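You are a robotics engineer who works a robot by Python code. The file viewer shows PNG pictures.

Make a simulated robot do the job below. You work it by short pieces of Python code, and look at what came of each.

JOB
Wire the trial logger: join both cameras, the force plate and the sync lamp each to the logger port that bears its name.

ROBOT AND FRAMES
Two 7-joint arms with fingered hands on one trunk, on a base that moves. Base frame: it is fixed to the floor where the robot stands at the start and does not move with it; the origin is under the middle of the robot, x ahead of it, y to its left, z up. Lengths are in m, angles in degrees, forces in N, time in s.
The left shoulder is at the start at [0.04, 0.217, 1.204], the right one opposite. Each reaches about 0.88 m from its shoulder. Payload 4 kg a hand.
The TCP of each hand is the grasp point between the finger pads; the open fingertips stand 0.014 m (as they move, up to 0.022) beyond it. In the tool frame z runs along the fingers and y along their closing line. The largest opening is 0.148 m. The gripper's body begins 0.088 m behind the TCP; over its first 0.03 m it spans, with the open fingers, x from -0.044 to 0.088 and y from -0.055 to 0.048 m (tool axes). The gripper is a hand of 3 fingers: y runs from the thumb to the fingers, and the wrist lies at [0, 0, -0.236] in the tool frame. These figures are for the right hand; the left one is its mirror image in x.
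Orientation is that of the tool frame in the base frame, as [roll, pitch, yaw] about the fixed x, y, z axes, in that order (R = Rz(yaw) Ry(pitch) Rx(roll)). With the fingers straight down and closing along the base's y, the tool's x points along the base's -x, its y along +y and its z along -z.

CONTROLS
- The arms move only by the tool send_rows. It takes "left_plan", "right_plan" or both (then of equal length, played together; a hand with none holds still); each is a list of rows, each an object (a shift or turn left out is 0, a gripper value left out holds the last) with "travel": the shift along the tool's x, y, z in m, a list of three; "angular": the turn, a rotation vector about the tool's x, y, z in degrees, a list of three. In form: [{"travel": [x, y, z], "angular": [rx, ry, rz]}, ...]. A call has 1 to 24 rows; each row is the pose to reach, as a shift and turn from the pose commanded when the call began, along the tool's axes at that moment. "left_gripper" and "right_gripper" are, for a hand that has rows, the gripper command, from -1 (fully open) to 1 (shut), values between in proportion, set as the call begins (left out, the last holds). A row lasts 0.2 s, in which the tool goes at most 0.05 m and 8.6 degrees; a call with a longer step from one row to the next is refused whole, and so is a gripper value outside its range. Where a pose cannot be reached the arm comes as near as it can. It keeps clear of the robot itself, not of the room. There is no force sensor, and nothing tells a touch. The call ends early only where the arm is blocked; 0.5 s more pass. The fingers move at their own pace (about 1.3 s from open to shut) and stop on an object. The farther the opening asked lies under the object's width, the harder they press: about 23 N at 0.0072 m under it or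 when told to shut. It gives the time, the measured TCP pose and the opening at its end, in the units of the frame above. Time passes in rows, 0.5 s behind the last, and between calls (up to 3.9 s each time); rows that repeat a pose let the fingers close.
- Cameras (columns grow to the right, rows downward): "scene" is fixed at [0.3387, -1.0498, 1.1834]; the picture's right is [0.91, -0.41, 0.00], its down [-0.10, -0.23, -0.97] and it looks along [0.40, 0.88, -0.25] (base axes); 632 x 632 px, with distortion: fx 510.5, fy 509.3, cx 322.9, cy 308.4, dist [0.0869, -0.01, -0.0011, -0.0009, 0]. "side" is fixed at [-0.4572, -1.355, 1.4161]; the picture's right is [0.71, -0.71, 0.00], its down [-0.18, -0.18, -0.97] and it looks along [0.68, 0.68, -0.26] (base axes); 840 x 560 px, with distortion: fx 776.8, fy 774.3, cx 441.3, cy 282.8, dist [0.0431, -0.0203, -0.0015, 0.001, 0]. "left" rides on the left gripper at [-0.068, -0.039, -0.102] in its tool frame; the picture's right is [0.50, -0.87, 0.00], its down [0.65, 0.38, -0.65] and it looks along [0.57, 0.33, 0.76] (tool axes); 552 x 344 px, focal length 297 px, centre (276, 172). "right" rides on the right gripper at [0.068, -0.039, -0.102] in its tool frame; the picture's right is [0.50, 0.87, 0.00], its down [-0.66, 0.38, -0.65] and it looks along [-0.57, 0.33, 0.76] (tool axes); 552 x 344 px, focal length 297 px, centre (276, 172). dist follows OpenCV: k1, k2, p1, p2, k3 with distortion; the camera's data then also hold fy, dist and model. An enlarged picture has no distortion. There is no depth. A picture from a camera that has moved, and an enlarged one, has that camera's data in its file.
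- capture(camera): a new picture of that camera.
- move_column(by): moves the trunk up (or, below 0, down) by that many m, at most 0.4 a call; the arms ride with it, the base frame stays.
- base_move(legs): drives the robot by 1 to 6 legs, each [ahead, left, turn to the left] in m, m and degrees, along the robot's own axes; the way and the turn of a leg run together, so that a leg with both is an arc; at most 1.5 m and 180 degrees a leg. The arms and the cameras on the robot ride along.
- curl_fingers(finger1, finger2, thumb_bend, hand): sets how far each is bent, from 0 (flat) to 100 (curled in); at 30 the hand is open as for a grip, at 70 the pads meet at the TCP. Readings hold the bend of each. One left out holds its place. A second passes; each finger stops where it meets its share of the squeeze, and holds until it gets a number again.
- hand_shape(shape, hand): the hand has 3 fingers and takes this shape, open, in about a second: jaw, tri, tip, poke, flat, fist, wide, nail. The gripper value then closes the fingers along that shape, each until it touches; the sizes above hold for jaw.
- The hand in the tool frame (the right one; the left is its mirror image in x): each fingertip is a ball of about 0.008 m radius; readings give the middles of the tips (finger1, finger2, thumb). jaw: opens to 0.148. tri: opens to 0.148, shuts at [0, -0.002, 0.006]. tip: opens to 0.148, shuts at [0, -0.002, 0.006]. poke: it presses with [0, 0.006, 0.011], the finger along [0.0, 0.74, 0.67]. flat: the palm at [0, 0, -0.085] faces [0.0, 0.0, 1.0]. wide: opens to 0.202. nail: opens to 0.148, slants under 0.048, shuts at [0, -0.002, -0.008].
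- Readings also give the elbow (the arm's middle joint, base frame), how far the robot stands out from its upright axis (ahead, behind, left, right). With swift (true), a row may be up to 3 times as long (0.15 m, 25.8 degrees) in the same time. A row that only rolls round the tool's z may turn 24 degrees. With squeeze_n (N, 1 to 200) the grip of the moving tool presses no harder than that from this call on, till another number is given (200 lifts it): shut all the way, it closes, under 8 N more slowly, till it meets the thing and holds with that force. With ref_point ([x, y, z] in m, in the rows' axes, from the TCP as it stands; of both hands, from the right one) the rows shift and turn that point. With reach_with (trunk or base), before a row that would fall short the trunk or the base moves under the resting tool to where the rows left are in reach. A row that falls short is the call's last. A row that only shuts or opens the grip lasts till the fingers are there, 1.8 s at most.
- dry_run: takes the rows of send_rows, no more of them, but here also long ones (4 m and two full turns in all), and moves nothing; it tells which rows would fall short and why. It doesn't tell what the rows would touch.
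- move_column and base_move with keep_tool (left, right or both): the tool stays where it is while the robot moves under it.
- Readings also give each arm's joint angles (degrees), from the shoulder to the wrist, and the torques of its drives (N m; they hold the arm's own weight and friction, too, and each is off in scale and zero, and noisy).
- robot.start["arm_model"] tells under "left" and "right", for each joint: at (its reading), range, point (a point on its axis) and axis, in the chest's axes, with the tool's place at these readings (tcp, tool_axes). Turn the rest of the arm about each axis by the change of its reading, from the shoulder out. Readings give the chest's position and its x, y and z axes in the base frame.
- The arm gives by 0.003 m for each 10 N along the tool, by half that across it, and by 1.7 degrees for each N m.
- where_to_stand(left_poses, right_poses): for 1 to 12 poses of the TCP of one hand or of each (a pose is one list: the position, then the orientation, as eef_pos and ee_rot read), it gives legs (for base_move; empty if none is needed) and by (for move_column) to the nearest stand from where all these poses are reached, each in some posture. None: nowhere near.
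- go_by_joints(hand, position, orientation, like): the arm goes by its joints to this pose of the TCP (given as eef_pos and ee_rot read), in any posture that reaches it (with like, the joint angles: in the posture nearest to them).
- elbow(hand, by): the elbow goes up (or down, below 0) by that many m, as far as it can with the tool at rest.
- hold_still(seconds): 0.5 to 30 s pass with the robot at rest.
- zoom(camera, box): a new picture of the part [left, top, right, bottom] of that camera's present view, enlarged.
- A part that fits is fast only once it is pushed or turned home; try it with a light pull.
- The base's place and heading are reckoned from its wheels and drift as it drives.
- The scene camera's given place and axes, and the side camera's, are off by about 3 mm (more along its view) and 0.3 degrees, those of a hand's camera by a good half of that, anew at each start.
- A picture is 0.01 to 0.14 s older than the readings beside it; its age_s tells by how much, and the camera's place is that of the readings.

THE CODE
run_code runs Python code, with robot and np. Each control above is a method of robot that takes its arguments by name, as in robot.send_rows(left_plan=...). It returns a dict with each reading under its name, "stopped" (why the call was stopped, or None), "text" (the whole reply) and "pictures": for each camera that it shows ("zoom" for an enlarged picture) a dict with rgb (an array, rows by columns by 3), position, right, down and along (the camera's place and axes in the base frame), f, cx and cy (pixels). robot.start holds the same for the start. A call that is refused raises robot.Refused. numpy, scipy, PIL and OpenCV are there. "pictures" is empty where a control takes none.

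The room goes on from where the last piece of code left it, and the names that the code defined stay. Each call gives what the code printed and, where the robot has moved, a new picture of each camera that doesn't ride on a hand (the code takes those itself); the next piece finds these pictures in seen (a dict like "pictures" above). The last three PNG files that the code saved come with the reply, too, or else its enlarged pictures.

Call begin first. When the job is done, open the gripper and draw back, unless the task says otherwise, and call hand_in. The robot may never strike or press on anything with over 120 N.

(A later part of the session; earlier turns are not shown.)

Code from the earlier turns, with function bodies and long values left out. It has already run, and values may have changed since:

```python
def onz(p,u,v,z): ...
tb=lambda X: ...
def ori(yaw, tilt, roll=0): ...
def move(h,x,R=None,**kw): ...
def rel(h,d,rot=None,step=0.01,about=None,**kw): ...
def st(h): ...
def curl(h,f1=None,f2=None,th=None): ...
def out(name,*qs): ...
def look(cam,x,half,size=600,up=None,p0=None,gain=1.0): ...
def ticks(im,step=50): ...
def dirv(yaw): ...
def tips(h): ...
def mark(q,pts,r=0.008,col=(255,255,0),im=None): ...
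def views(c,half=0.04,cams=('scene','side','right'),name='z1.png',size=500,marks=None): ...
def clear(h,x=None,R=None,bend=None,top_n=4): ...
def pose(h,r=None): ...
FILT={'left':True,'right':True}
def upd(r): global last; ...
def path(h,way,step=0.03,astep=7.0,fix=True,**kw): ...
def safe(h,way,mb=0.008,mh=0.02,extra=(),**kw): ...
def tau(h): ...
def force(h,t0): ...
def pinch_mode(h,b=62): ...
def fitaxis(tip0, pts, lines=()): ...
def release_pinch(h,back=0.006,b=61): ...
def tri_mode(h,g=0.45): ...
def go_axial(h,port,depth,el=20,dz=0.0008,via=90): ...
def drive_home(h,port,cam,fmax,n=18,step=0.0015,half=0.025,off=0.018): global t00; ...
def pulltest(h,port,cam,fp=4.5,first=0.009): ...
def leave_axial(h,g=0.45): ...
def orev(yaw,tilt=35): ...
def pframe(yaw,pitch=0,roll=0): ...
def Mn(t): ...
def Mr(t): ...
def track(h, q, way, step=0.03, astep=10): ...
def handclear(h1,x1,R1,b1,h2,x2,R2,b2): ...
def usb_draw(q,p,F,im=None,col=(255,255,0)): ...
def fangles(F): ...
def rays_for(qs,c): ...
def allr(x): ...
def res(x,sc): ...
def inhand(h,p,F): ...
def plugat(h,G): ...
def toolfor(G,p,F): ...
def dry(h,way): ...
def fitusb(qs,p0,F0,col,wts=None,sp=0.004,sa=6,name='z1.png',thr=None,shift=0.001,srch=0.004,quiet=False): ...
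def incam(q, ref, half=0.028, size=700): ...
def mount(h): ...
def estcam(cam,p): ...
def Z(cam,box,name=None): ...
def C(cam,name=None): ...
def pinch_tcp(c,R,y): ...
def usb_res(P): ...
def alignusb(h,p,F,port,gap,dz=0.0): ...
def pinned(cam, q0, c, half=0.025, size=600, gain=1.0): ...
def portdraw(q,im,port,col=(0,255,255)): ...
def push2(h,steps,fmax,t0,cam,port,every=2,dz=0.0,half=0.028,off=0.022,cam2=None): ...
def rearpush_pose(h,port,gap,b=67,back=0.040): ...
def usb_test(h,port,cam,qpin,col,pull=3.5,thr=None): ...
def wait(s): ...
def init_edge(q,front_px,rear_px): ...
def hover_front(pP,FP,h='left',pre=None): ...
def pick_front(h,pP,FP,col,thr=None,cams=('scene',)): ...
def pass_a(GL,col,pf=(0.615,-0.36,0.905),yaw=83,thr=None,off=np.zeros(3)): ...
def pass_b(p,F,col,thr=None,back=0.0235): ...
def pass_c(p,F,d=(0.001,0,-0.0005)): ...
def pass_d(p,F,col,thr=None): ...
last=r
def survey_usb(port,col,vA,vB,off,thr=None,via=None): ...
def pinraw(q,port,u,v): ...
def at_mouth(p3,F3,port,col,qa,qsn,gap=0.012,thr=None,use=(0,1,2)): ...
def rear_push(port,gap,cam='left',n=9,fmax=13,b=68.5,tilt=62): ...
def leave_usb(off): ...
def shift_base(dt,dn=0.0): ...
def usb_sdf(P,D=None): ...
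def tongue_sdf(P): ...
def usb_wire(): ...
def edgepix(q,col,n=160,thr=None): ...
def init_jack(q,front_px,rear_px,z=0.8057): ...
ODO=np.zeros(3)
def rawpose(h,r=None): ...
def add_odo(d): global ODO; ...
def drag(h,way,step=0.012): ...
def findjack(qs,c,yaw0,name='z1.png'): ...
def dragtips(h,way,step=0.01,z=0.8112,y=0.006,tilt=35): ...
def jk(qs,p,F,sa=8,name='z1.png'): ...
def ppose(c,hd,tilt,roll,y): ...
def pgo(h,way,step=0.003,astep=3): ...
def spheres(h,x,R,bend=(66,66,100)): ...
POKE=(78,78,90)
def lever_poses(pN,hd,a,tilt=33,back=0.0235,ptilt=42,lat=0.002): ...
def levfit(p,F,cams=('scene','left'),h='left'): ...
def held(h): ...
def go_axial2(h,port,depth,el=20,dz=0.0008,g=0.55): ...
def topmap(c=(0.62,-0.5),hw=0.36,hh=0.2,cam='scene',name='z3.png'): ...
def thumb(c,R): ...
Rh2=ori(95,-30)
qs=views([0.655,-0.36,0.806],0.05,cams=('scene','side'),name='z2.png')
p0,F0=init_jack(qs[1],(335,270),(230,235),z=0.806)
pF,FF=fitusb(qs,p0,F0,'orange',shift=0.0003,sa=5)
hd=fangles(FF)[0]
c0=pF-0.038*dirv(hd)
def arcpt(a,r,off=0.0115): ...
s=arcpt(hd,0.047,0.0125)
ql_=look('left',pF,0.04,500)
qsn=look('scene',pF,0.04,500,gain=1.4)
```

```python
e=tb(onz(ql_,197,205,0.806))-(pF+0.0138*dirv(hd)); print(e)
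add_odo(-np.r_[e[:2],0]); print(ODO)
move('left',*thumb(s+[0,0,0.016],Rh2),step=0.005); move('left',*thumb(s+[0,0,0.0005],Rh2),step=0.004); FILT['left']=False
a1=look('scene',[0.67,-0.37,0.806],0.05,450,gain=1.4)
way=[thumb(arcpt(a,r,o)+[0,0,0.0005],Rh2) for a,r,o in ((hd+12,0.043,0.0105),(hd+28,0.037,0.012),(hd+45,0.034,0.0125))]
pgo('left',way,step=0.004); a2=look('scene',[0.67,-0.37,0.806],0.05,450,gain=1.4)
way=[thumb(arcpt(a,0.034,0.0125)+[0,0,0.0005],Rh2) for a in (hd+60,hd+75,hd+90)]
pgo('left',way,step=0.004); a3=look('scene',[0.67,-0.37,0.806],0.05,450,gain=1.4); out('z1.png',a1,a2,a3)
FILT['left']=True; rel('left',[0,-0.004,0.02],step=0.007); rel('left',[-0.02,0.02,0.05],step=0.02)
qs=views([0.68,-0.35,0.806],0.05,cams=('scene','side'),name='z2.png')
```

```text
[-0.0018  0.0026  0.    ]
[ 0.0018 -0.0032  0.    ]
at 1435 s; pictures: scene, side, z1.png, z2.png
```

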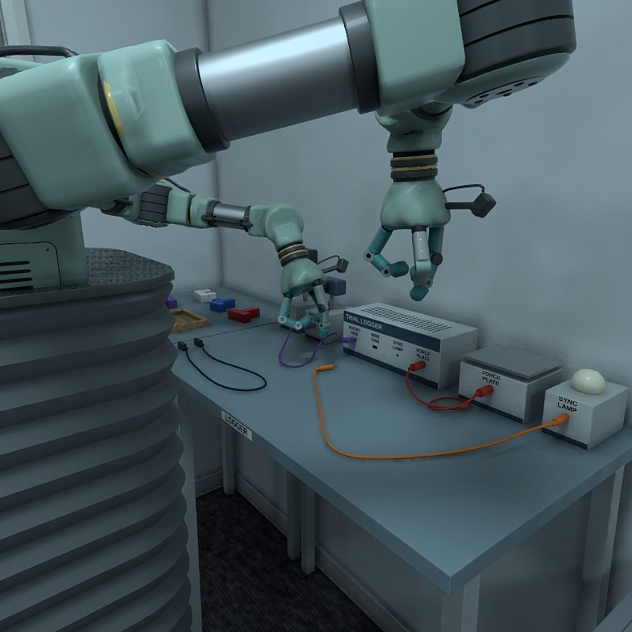

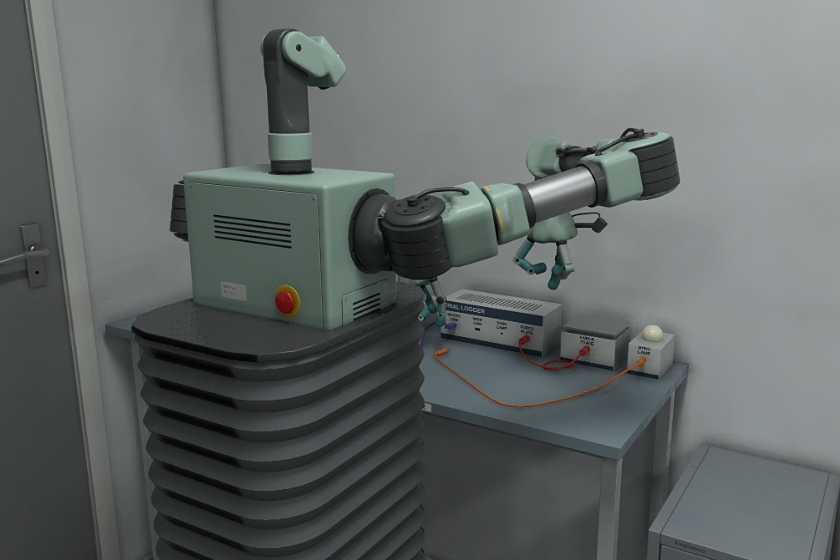

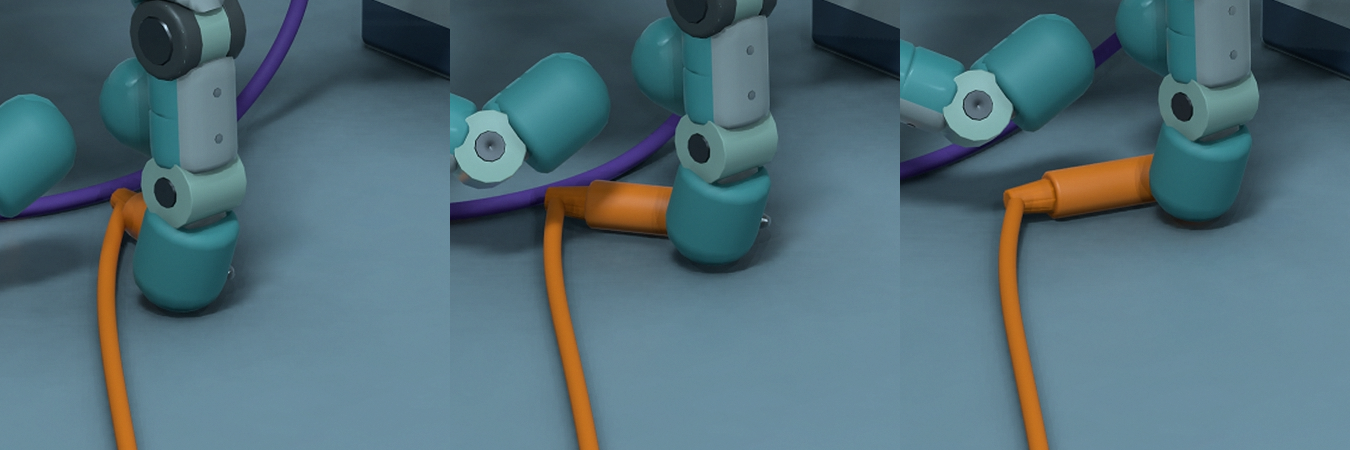

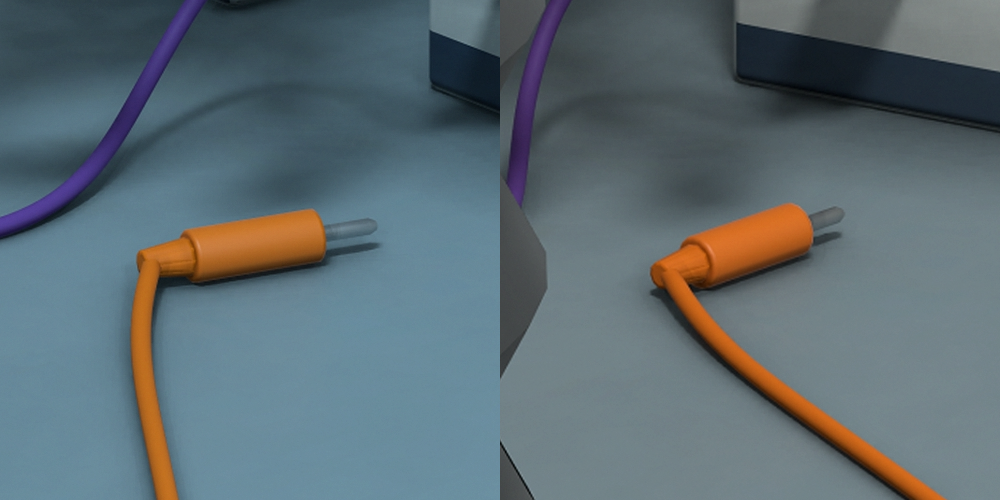

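```python
safe('left',[([0.62,-0.22,0.97],ori(110,-25))])
Rr=ori(205,-12)
wr=[thumb([0.53,-0.60,0.86],Rr),thumb([0.515,-0.598,0.8098],Rr),thumb([0.462,-0.68,0.8098],Rr)]
dry('right',wr)
safe('right',[wr[0]]); move('right',*thumb([0.515,-0.598,0.816],Rr),step=0.012); move('right',*wr[1],step=0.003); FILT['right']=False; t_=tau('right'); st('right')
pgo('right',[wr[2]],step=0.008); print(force('right',t_))
topmap((0.62,-0.52),0.34)
```

```text
right 6 every row is in reach
right fingertips at the last pose, as now bent (base frame): [[0.608, -0.568, 0.845], [0.587, -0.542, 0.845], [0.611, -0.545, 0.81]]
right tb [ 0.5139 -0.5985  0.8157] yaw -155.0 tilt -12.0 roll 0.0 q [76, 48, -105, 126, 80, -83, -94] bend [78.0, 78.0, 90.0] tips [[0.0158, 0.0102, -0.0324], [-0.0173, 0.0099, -0.0317], [0.0, -0.0003, 0.0057]]
[ 2.2 -0.1  4.9]
map: t=-0.180-0.0005*u, n=0.820-0.0005*v
at 1447 s; pictures: scene, side, z3.png
```

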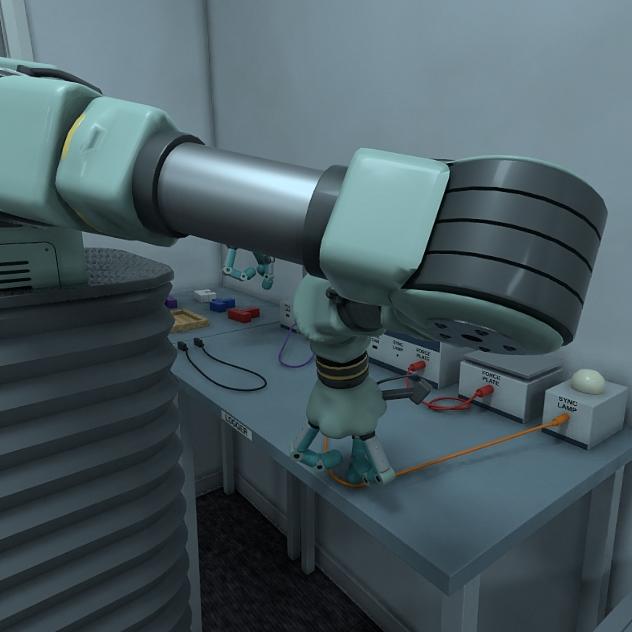

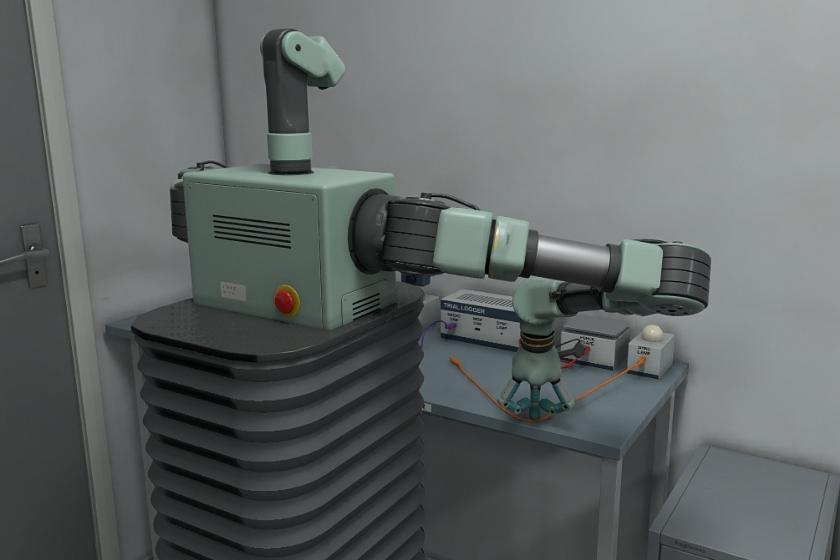

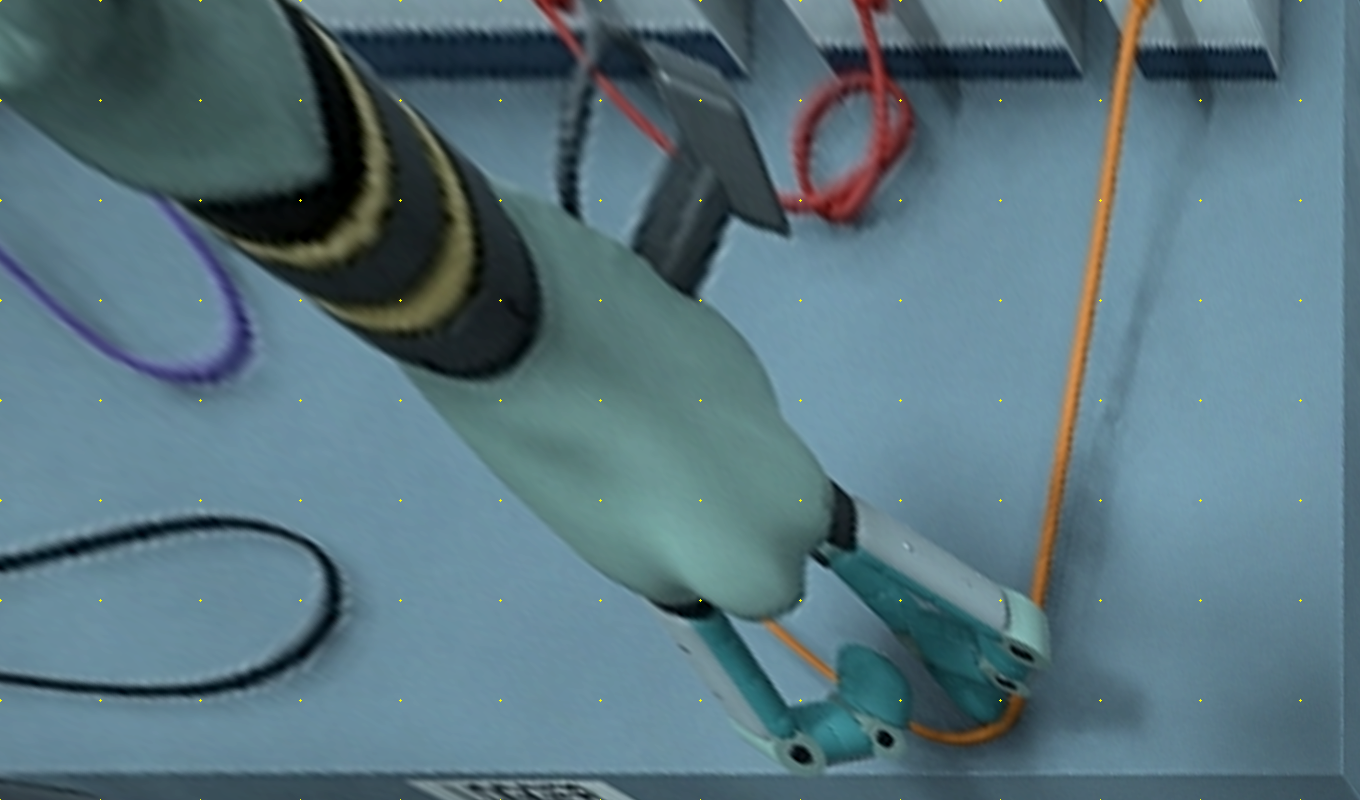

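```python
rel('right',[0.010,0.006,0.001],step=0.004); FILT['right']=True; rel('right',[0,0,0.025],step=0.008)
safe('right',[([0.56,-0.68,1.0],ori(200,-15))]); 
if tb(np.array(last['right_elbow']))[2]<1.2: upd(robot.elbow(hand='right',by=0.08))
upd(robot.hand_shape(shape='jaw',hand='right')); wait(1.0); pinch_mode('right',63); st('right')
topmap((0.62,-0.52),0.34)
qs=views([0.63,-0.40,0.806],0.06,cams=('scene','side'),name='z2.png'); out('z2.png',*[ticks(q['rgb'].copy()) for q in qs])
```

```text
right tb [ 0.5604 -0.6803  1.0003] yaw -160.1 tilt -15.0 roll 0.0 q [103, 61, -100, 124, 112, -92, -108] bend [63.0, 63.0, 100.0] tips [[0.0181, 0.0095, 0.0061], [-0.0177, 0.011, 0.0053], [0.0002, 0.0285, -0.0378]]
map: t=-0.180-0.0005*u, n=0.820-0.0005*v
at 1459 s; pictures: scene, side, z3.png, z2.png
```

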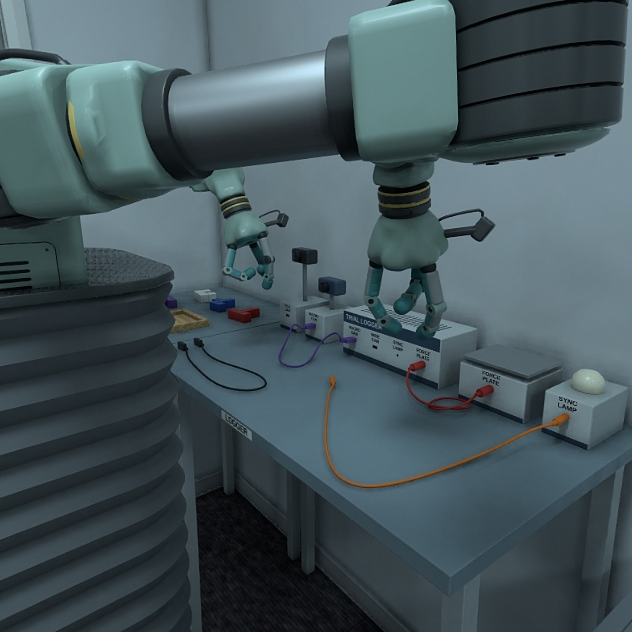

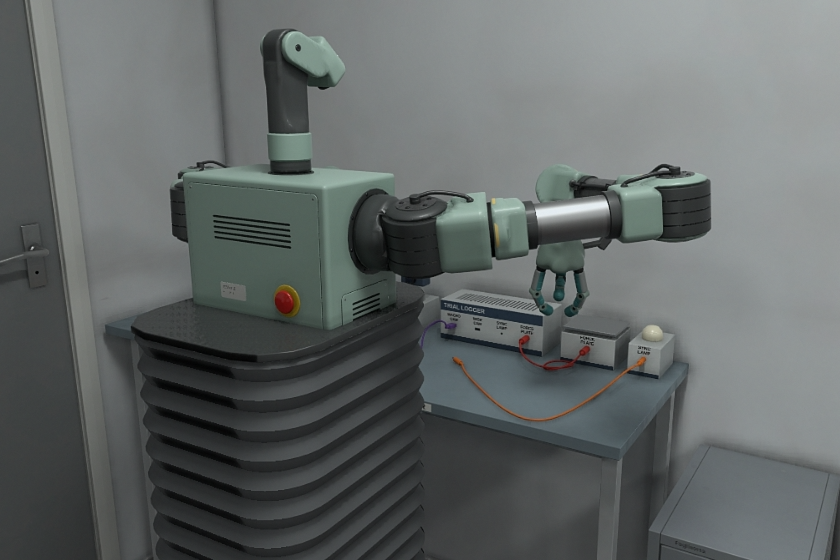

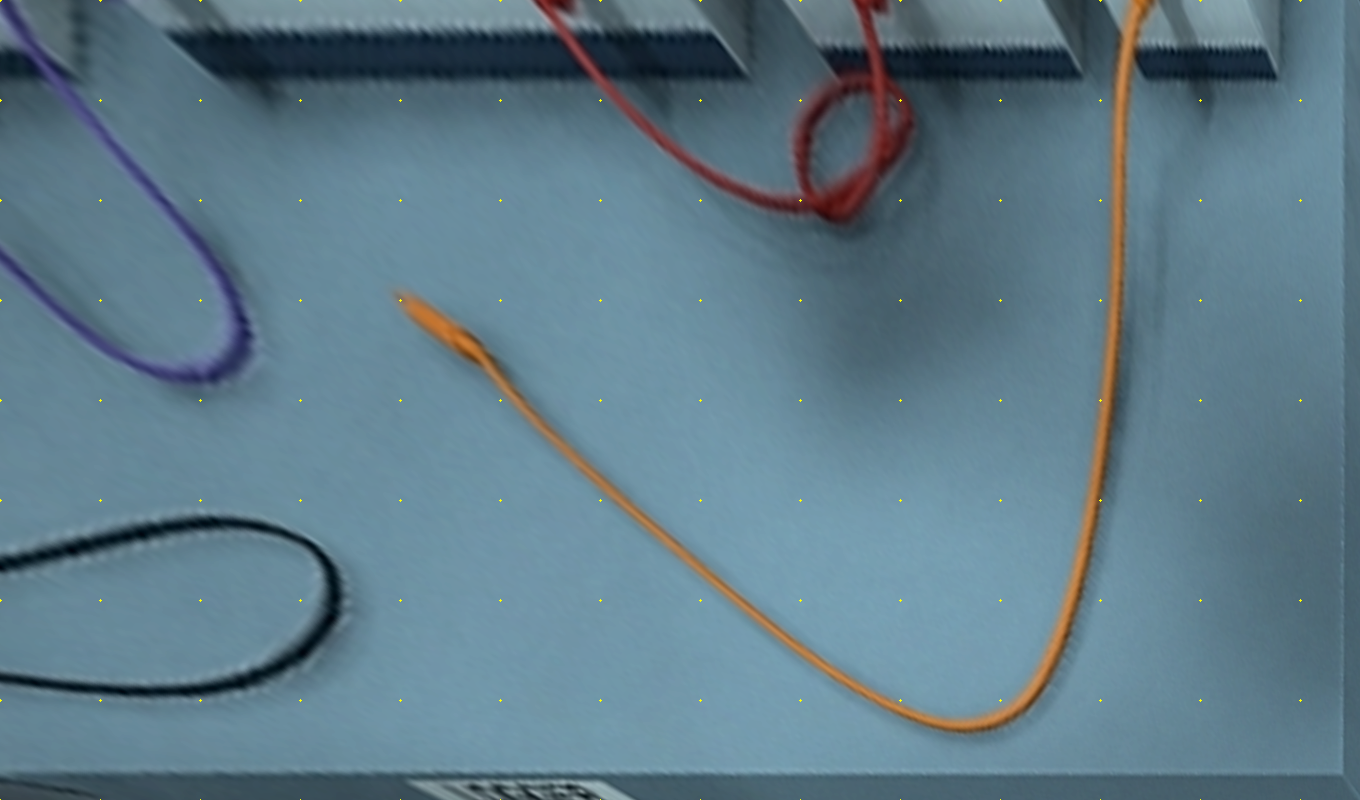

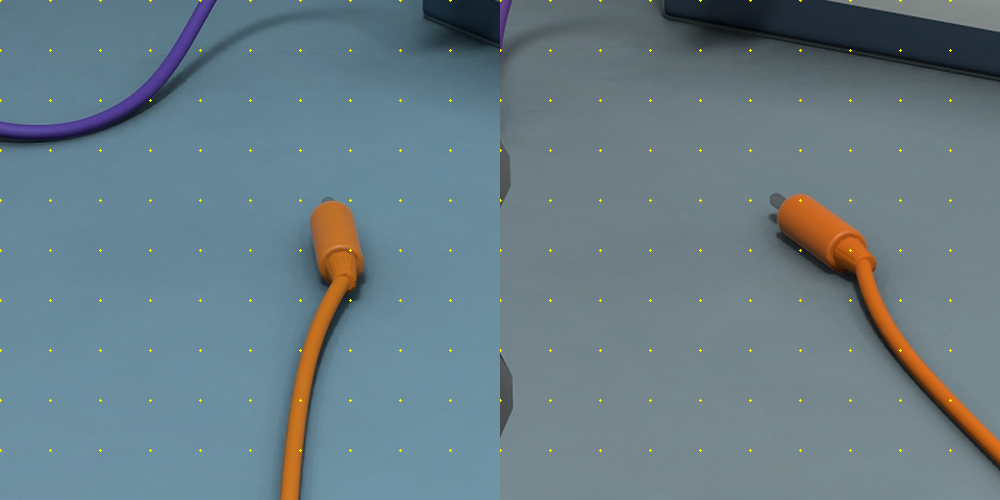

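```python
p0,F0=init_jack(qs[1],(297,212),(347,250),z=0.806); pF,FF=fitusb(qs,p0,F0,'orange',shift=0.0003,sa=5); pF[2]=0.806; hd=fangles(FF)[0]
xr,Rr=ppose(pF*[1,1,0]-0.022*dirv(hd)+[0,0,0.8108],hd,33,0,0.0078)
Rp=ori(hd+62,-42); xp=pinch_tcp(pF*[1,1,0]+0.0122*dirv(hd)+0.0015*dirv(hd+90)+[0,0,0.8125],Rp,0.0)
print(handclear('right',xr,Rr,(65,65,100),'left',xp,Rp,POKE),clear('left',xp,Rp,POKE,5))
dry('right',[([0.60,-0.52,0.96],orev(40,25)),(xr+[0,0,0.06],Rr),(xr,Rr),([0.70,-0.44,0.86],orev(25,42)),([0.755,-0.452,0.85],orev(0,49))])
dry('left',[(xp+[0,0.04,0.08],Rp),(xp,Rp)])
safe('right',[([0.60,-0.52,0.96],orev(40,25)),(xr+[0,0,0.06],Rr),(xr+[0,0,0.022],Rr)],step=0.02); st('right')
safe('left',[(xp+[0,0.05,0.08],Rp),(xp+0.012*dirv(hd)+0.02*dirv(hd-90)+[0,0,0.03],Rp)],mh=0.012); st('left')
qs=views(pF-0.008*dirv(hd),0.04,cams=('side','right','left'),name='z2.png'); out('z2.png',*[ticks(mark(q,[pF+0.0138*dirv(hd),pF,pF-0.038*dirv(hd)],0.0004)) for q in qs])
p_,F_=fitusb(qs,pF,pframe(hd),'orange',shift=0.003,sp=0.0001,sa=2)
```

```text
face [ 0.658  -0.3972  0.8054] ypr [55.0, 0.3, -0.0] inl [49, 96] shifts [ 0.1 -0.1 -0.1  0.1]
(np.float64(0.0083), 'th2', 'th2') [(('th0', 'table'), np.float64(3.3)), (('f12', 'table'), np.float64(14.6)), (('f22', 'table'), np.float64(14.6)), (('f11', 'table'), np.float64(14.8)), (('f21', 'table'), np.float64(14.8))]
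right 10 every row is in reach
right fingertips at the last pose, as now bent (base frame): [[0.843, -0.27, 0.838], [0.834, -0.235, 0.837], [0.795, -0.263, 0.853]]
left 4 every row is in reach
left fingertips at the last pose, as now bent (base frame): [[0.726, -0.174, 0.836], [0.7, -0.196, 0.835], [0.735, -0.21, 0.813]]
right tb [ 0.6472 -0.4123  0.8417] yaw -125.0 tilt -33.0 roll -0.0 q [71, 28, -92, 100, 75, -60, -140] bend [63.0, 63.0, 100.0] tips [[0.0181, 0.0095, 0.0061], [-0.0177, 0.011, 0.0053], [0.0002, 0.0285, -0.0378]]
left tb [ 0.6855 -0.3843  0.8463] yaw 117.1 tilt -42.0 roll 0.1 q [66, 32, -83, 90, -117, 49, -22] bend [78.0, 78.0, 89.0] tips [[-0.0173, 0.0093, -0.0323], [0.0172, 0.0094, -0.0318], [0.0004, 0.0002, 0.0071]]
face [ 0.6581 -0.3972  0.806 ] ypr [55.6, -0.2, 0.0] inl [104, 160, 151] shifts [ 0.1 -1.   0.1  0.1 -0.  -0.5]
at 1468 s; pictures: scene, side, z2.png, z1.png
```

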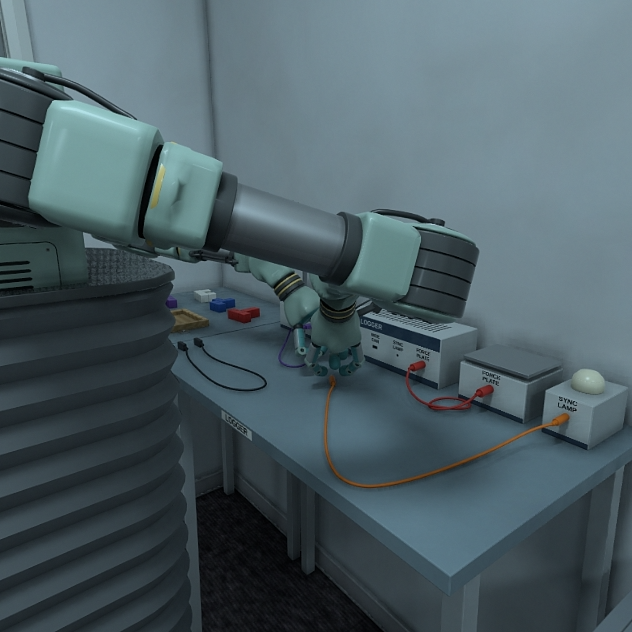

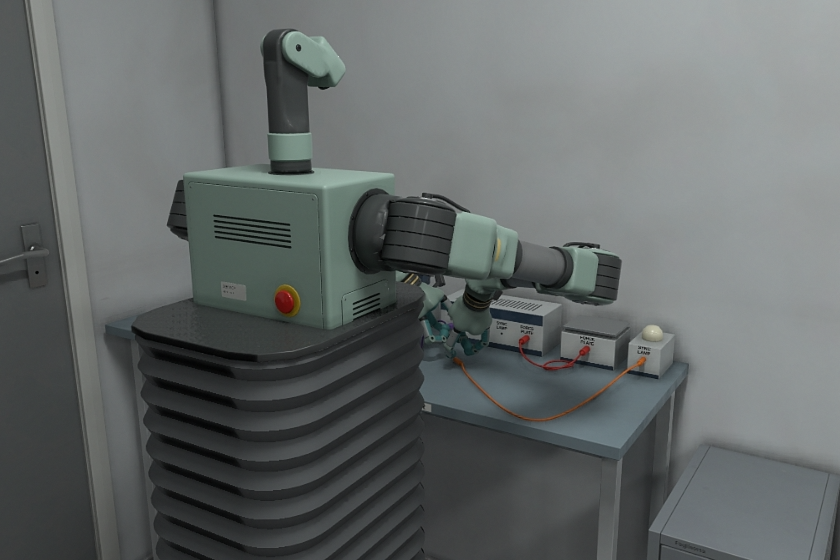

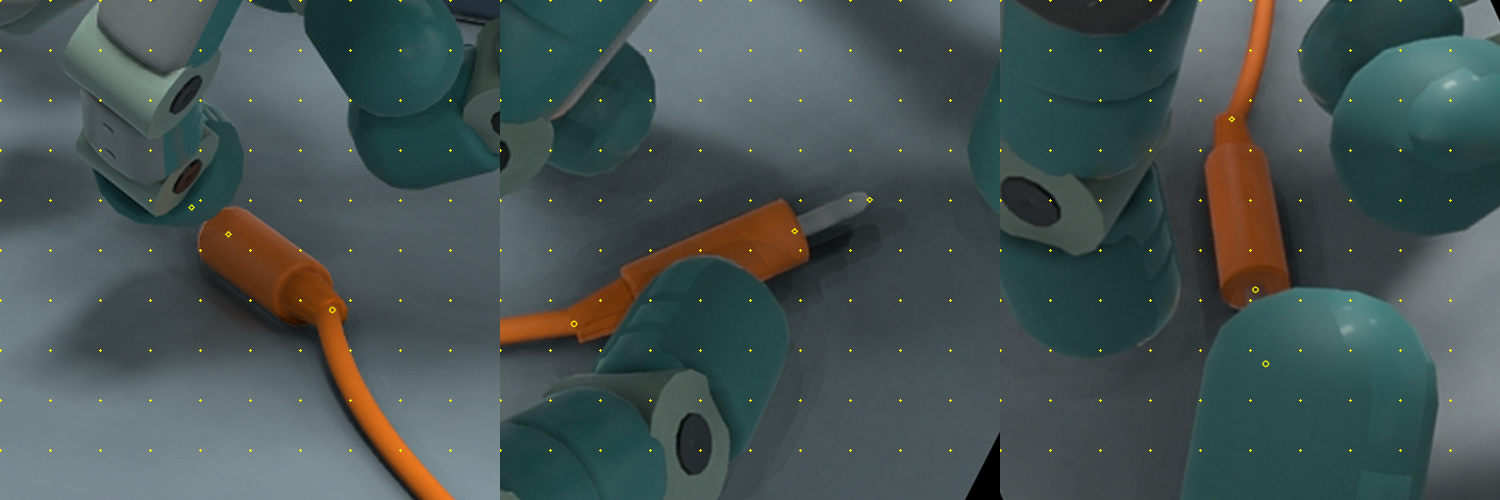

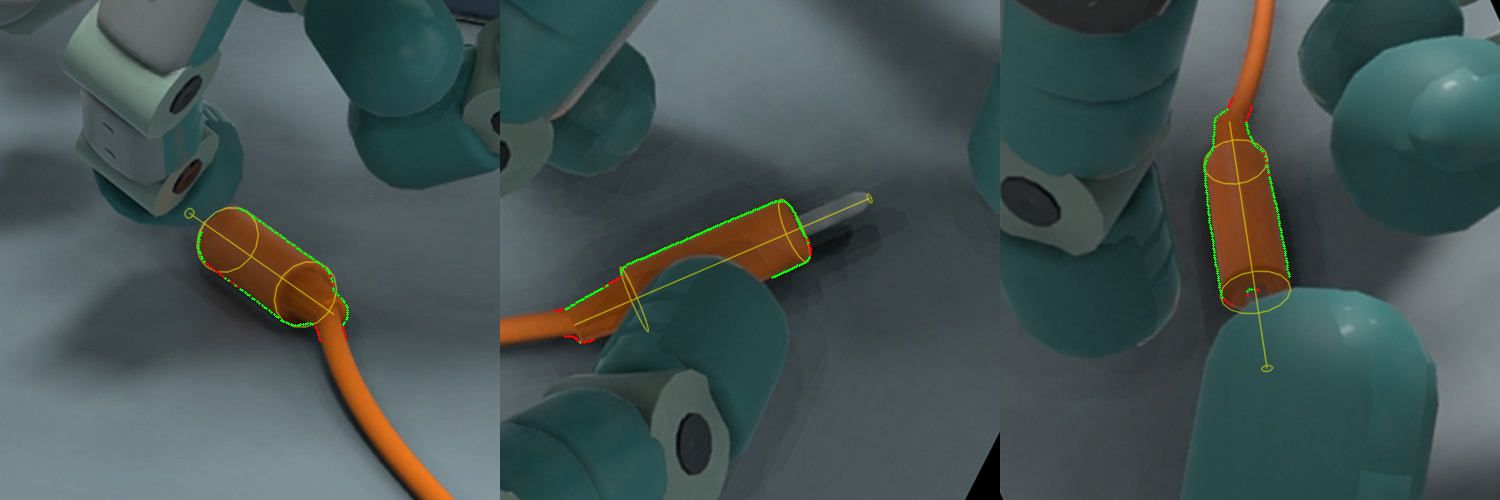

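```python
hd=55.5; xr,Rr=ppose(pF*[1,1,0]-0.0222*dirv(hd)+[0,0,0.8108],hd,33,0,0.0078)
curl('right',64.5,64.5); path('right',[(xr+[0,0,0.012],Rr)],step=0.006); move('right',xr+[0,0,0.0025],Rr,step=0.004); FILT['right']=False; tr_=tau('right')
curl('right',65.5,65.5); rel('right',[0,0,-0.0025],step=0.001); print(tips('right')[:2],force('right',tr_),tb(rawpose('right')[0]-pose('right')[0]))
path('left',[(xp+[0,0,0.014],Rp)],step=0.008); move('left',xp+[0,0,0.005],Rp,step=0.004)
FILT['left']=False; t_=tau('left'); ims=[]; c=pF-0.008*dirv(hd)
for dz in (0.002,0.002,0.0012,0.0009):
    rel('left',[0,0,-dz],step=0.0015); print(tips('left')[2],force('left',t_),tb(rawpose('left')[0]-pose('left')[0]))
    ims.append(look('right',c,0.032,380,gain=1.3)['rgb'])
out('z3.png',*ims)
p_,F_=levfit(pF,pframe(hd,-12),cams=('scene','side','right'),h='right')
```

```text
[[ 0.6573 -0.4241  0.8106]
 [ 0.6325 -0.4072  0.8103]] [-0.2 -0.3  0.6] [ 0.0007  0.0003 -0.0003]
[ 0.6639 -0.3869  0.8145] [-0.2  0.7  0.5] [ 0.0003  0.002  -0.0003]
[ 0.6639 -0.3869  0.8125] [-0.6  1.3  1.3] [0.0004 0.0001 0.0011]
[ 0.6639 -0.3869  0.8113] [ 0.7  0.4 -0.5] [0.0005 0.0005 0.0001]
[ 0.6639 -0.3869  0.8104] [-0.1 -0.4 -0. ] [0.0005 0.0003 0.0007]
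face [ 0.6586 -0.3975  0.8063] ypr [54.3, -11.2, -0.2] inl [42, 56, 137] shifts [ 0.5  0.  -0.1 -0.8 -0.2  0.1]
tips in plug frame [[-22.7, -14.5, -0.1], [-23.4, 15.5, -0.6]] z [0.8106 0.8103]
at 1479 s; pictures: scene, side, z3.png, z2.png, z1.png
```

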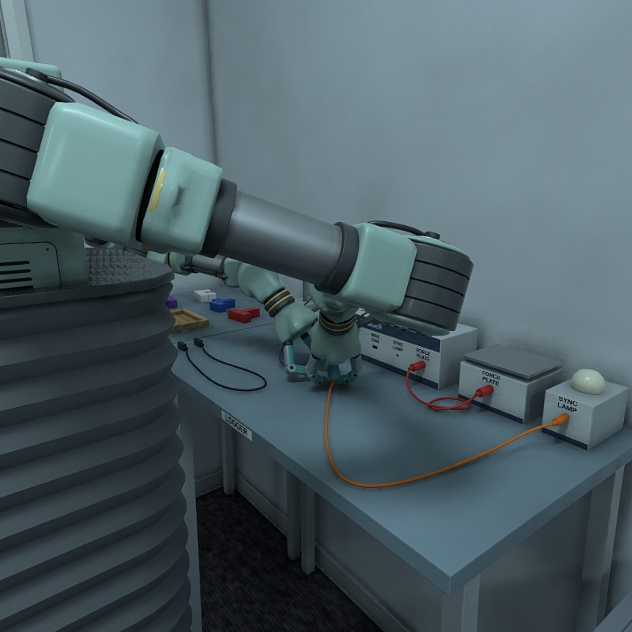

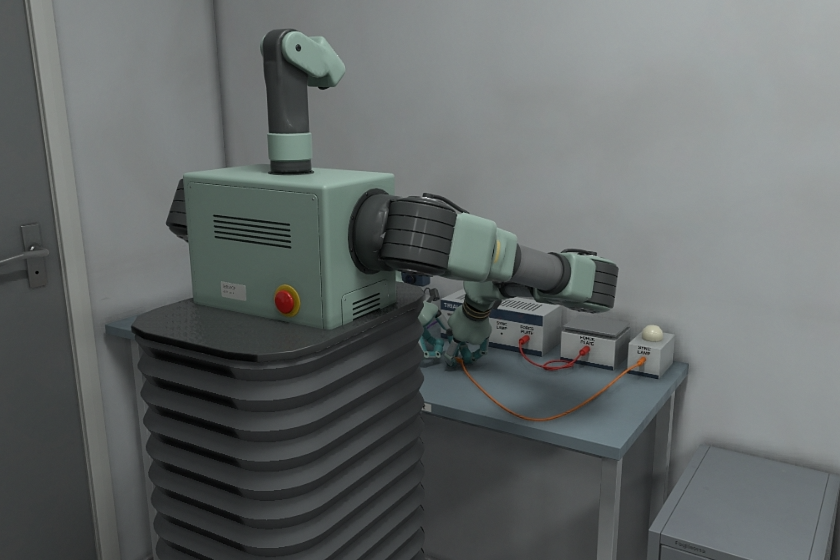

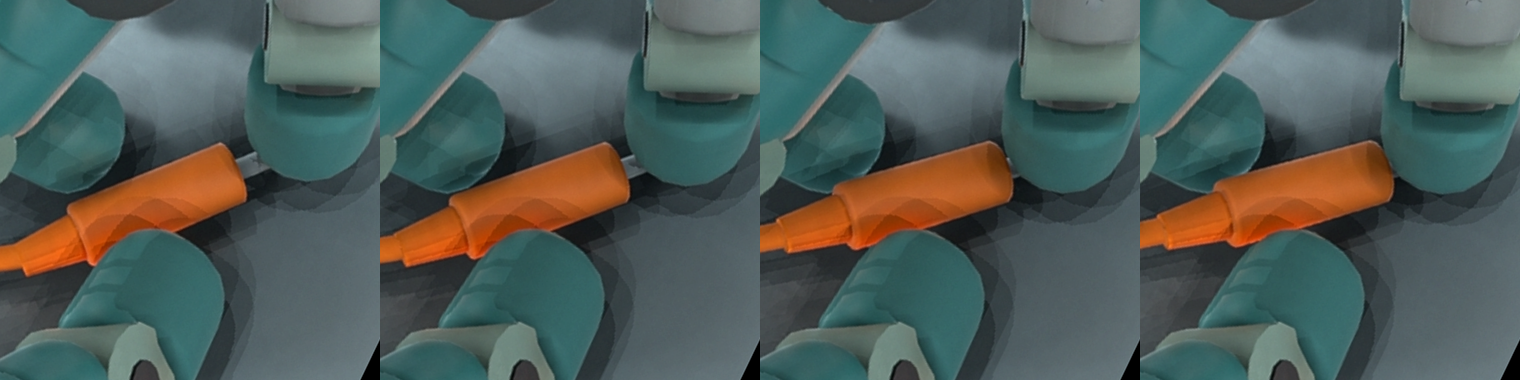

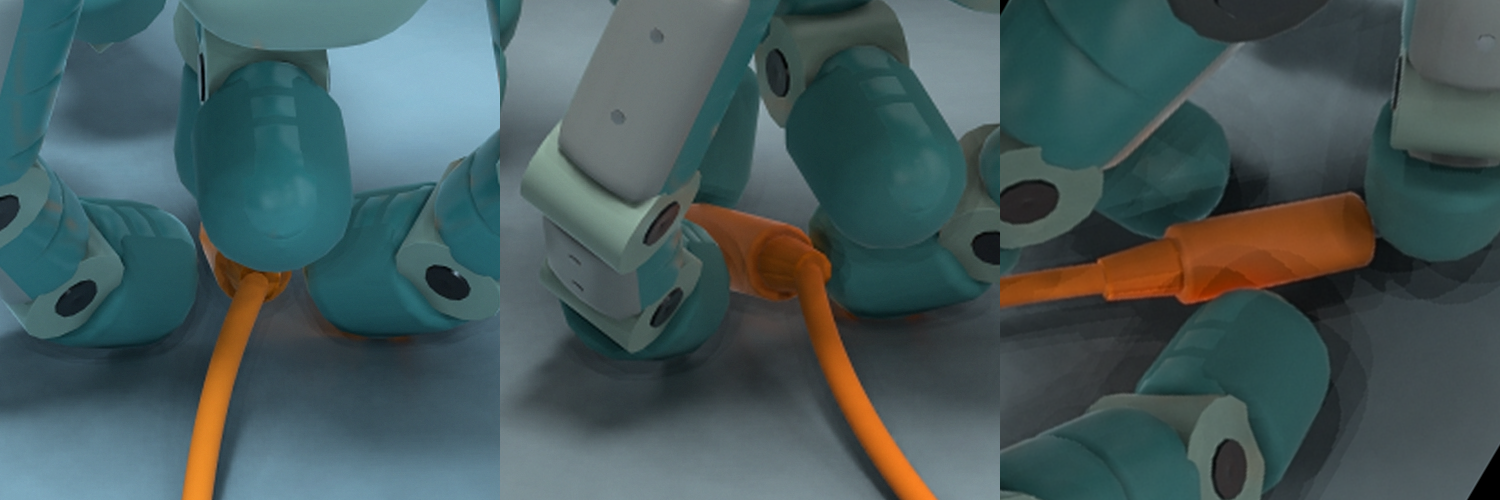

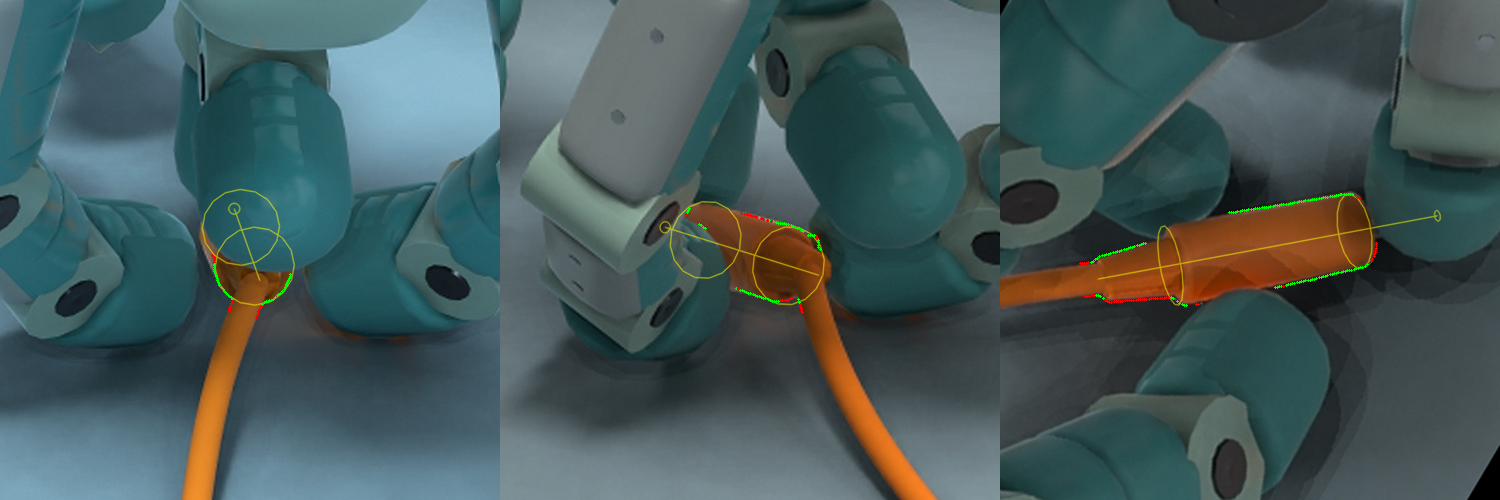

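```python
rel('left',[0,0,-0.001]); print(tips('left')[2],force('left',t_),tb(rawpose('left')[0]-pose('left')[0]))
curl('right',66.2,66.2); rel('right',[0,0,-0.0009]); print(force('right',tr_),tb(rawpose('right')[0]-pose('right')[0]))
p_,F_=levfit(p_,pframe(hd,-15),cams=('scene','side','right'),h='right')
```

```text
[ 0.6639 -0.3869  0.8094] [-0.3  0.9  1.1] [0.0012 0.0009 0.0002]
[ 0.3  1.  -0.5] [0.0011 0.001  0.0004]
face [ 0.6585 -0.3979  0.8071] ypr [53.1, -13.4, -0.6] inl [20, 38, 148] shifts [ 0.5  0.3  0.1 -0.3 -0.2 -0.4]
tips in plug frame [[-20.7, -12.5, -1.7], [-22.3, 15.0, -2.1]] z [0.8102 0.8102]
at 1481 s; pictures: scene, side, z2.png, z1.png
```

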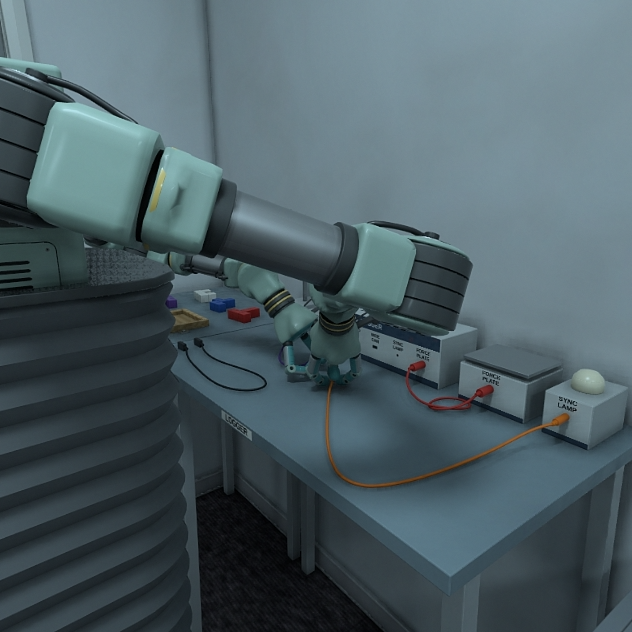

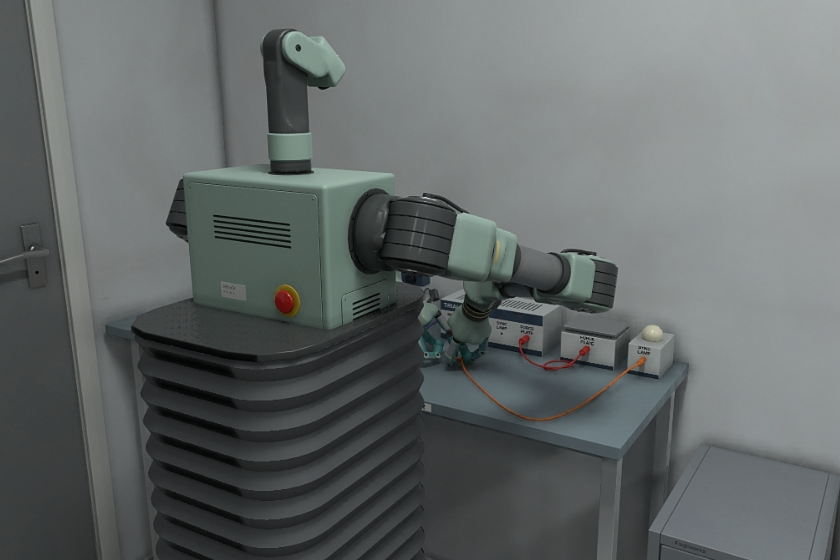

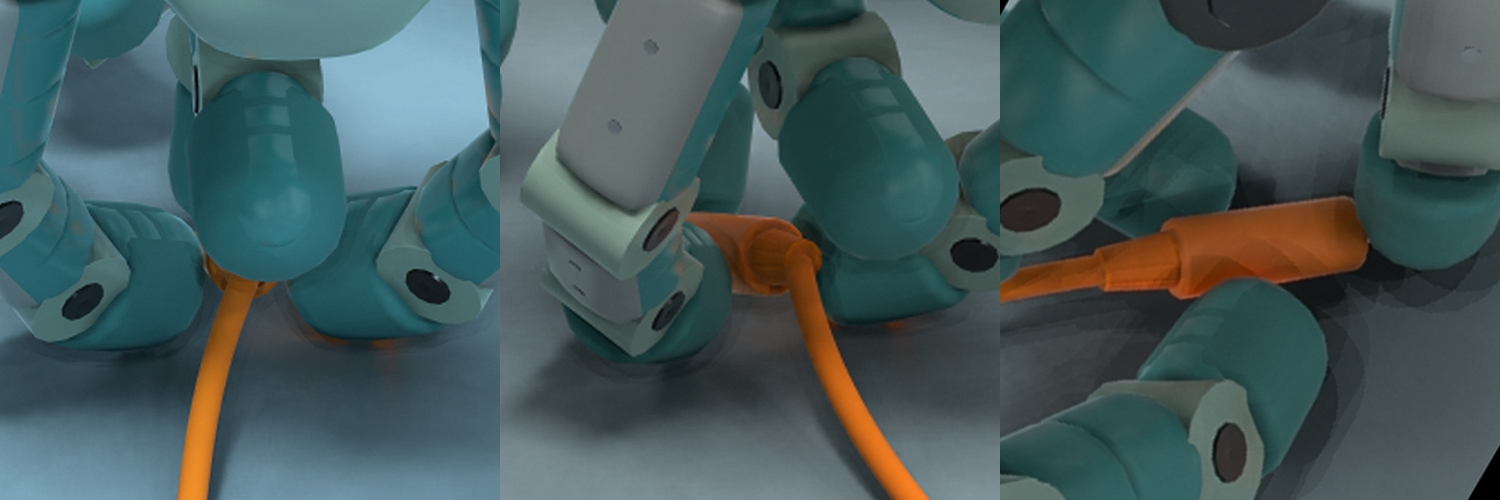

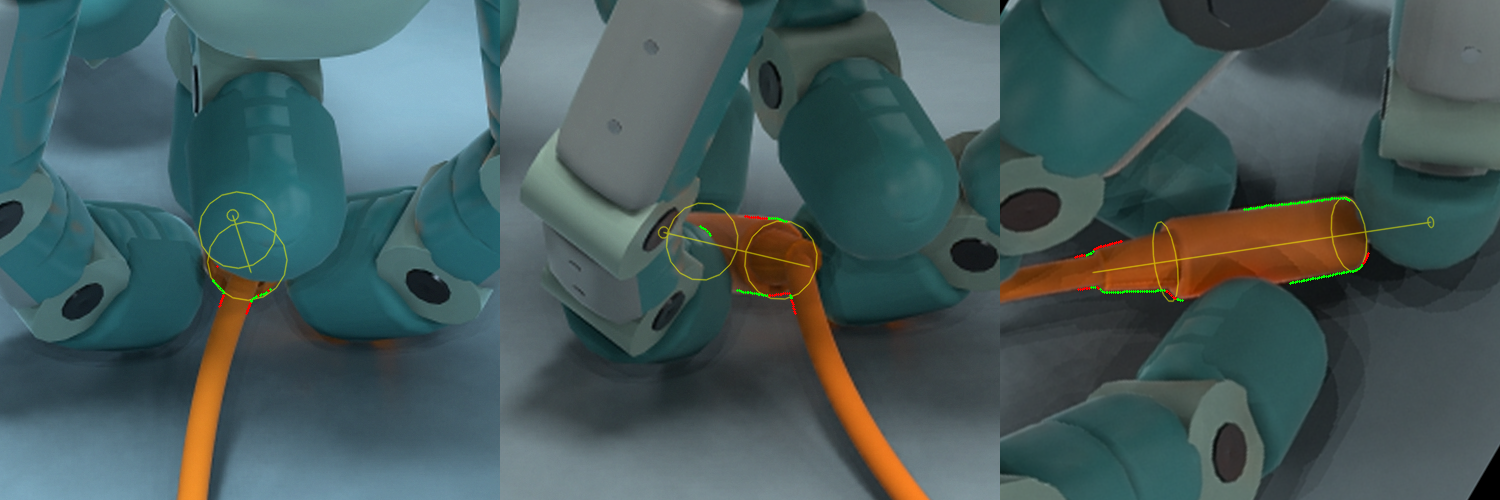

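```python
curl('right',69.2,69.5); wait(0.6); print(last['right_bend'],last['right_fingertips'][:2],force('right',tr_))
rel('left',0.002*dirv(hd)+[0,0,0.006],step=0.004); FILT['left']=True; rel('left',0.012*dirv(hd)+0.012*dirv(hd+62)+[0,0,0.03],step=0.015)
rel('right',[0,0,0.012],step=0.003); FILT['right']=True; print(last['right_bend'],last['right_fingertips'][:2])
X,R=pose('left'); safe('left',[(tb(X)+[-0.01,0.05,0.05],R),([0.60,-0.16,1.02],ori(150,-10))],mh=0.008)
upd(robot.hand_shape(shape='jaw',hand='left')); wait(0.6); curl('left',40,30,40)
print(last['right_bend'],last['right_fingertips'][:2])
p_,F_=levfit(p_+[0,0,0.011]+0.002*dirv(hd),pframe(hd,-14),cams=('scene','side','right'),h='right'); p_,F_=levfit(p_,F_,cams=('scene','side','right'),h='right')
```

```text
[67.0, 67.0, 100.0] [[0.0109, 0.0064, 0.0075], [-0.0107, 0.0058, 0.0082]] [ 1.6  2.3 -1.6]
[67.0, 67.0, 100.0] [[0.0109, 0.0064, 0.0075], [-0.0107, 0.0058, 0.0082]]
[67.0, 67.0, 100.0] [[0.0109, 0.0064, 0.0075], [-0.0107, 0.0058, 0.0082]]
face [ 0.659  -0.3956  0.8156] ypr [55.6, -17.8, 0.0] inl [5, 40, 150] shifts [ 0.8 -0.5 -0.1  0.1 -0.5 -0.3]
tips in plug frame [[-22.3, -10.3, -1.1], [-21.3, 11.3, -1.1]] z [0.8214 0.8211]
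face [ 0.6585 -0.3945  0.8152] ypr [54.9, -16.8, -0.2] inl [10, 35, 152] shifts [ 1.5 -0.8 -0.1  0.7 -0.4 -1. ]
tips in plug frame [[-22.9, -11.6, -0.5], [-22.2, 10.0, -0.6]] z [0.8214 0.8211]
at 1492 s; pictures: scene, side, z2.png, z1.png
```

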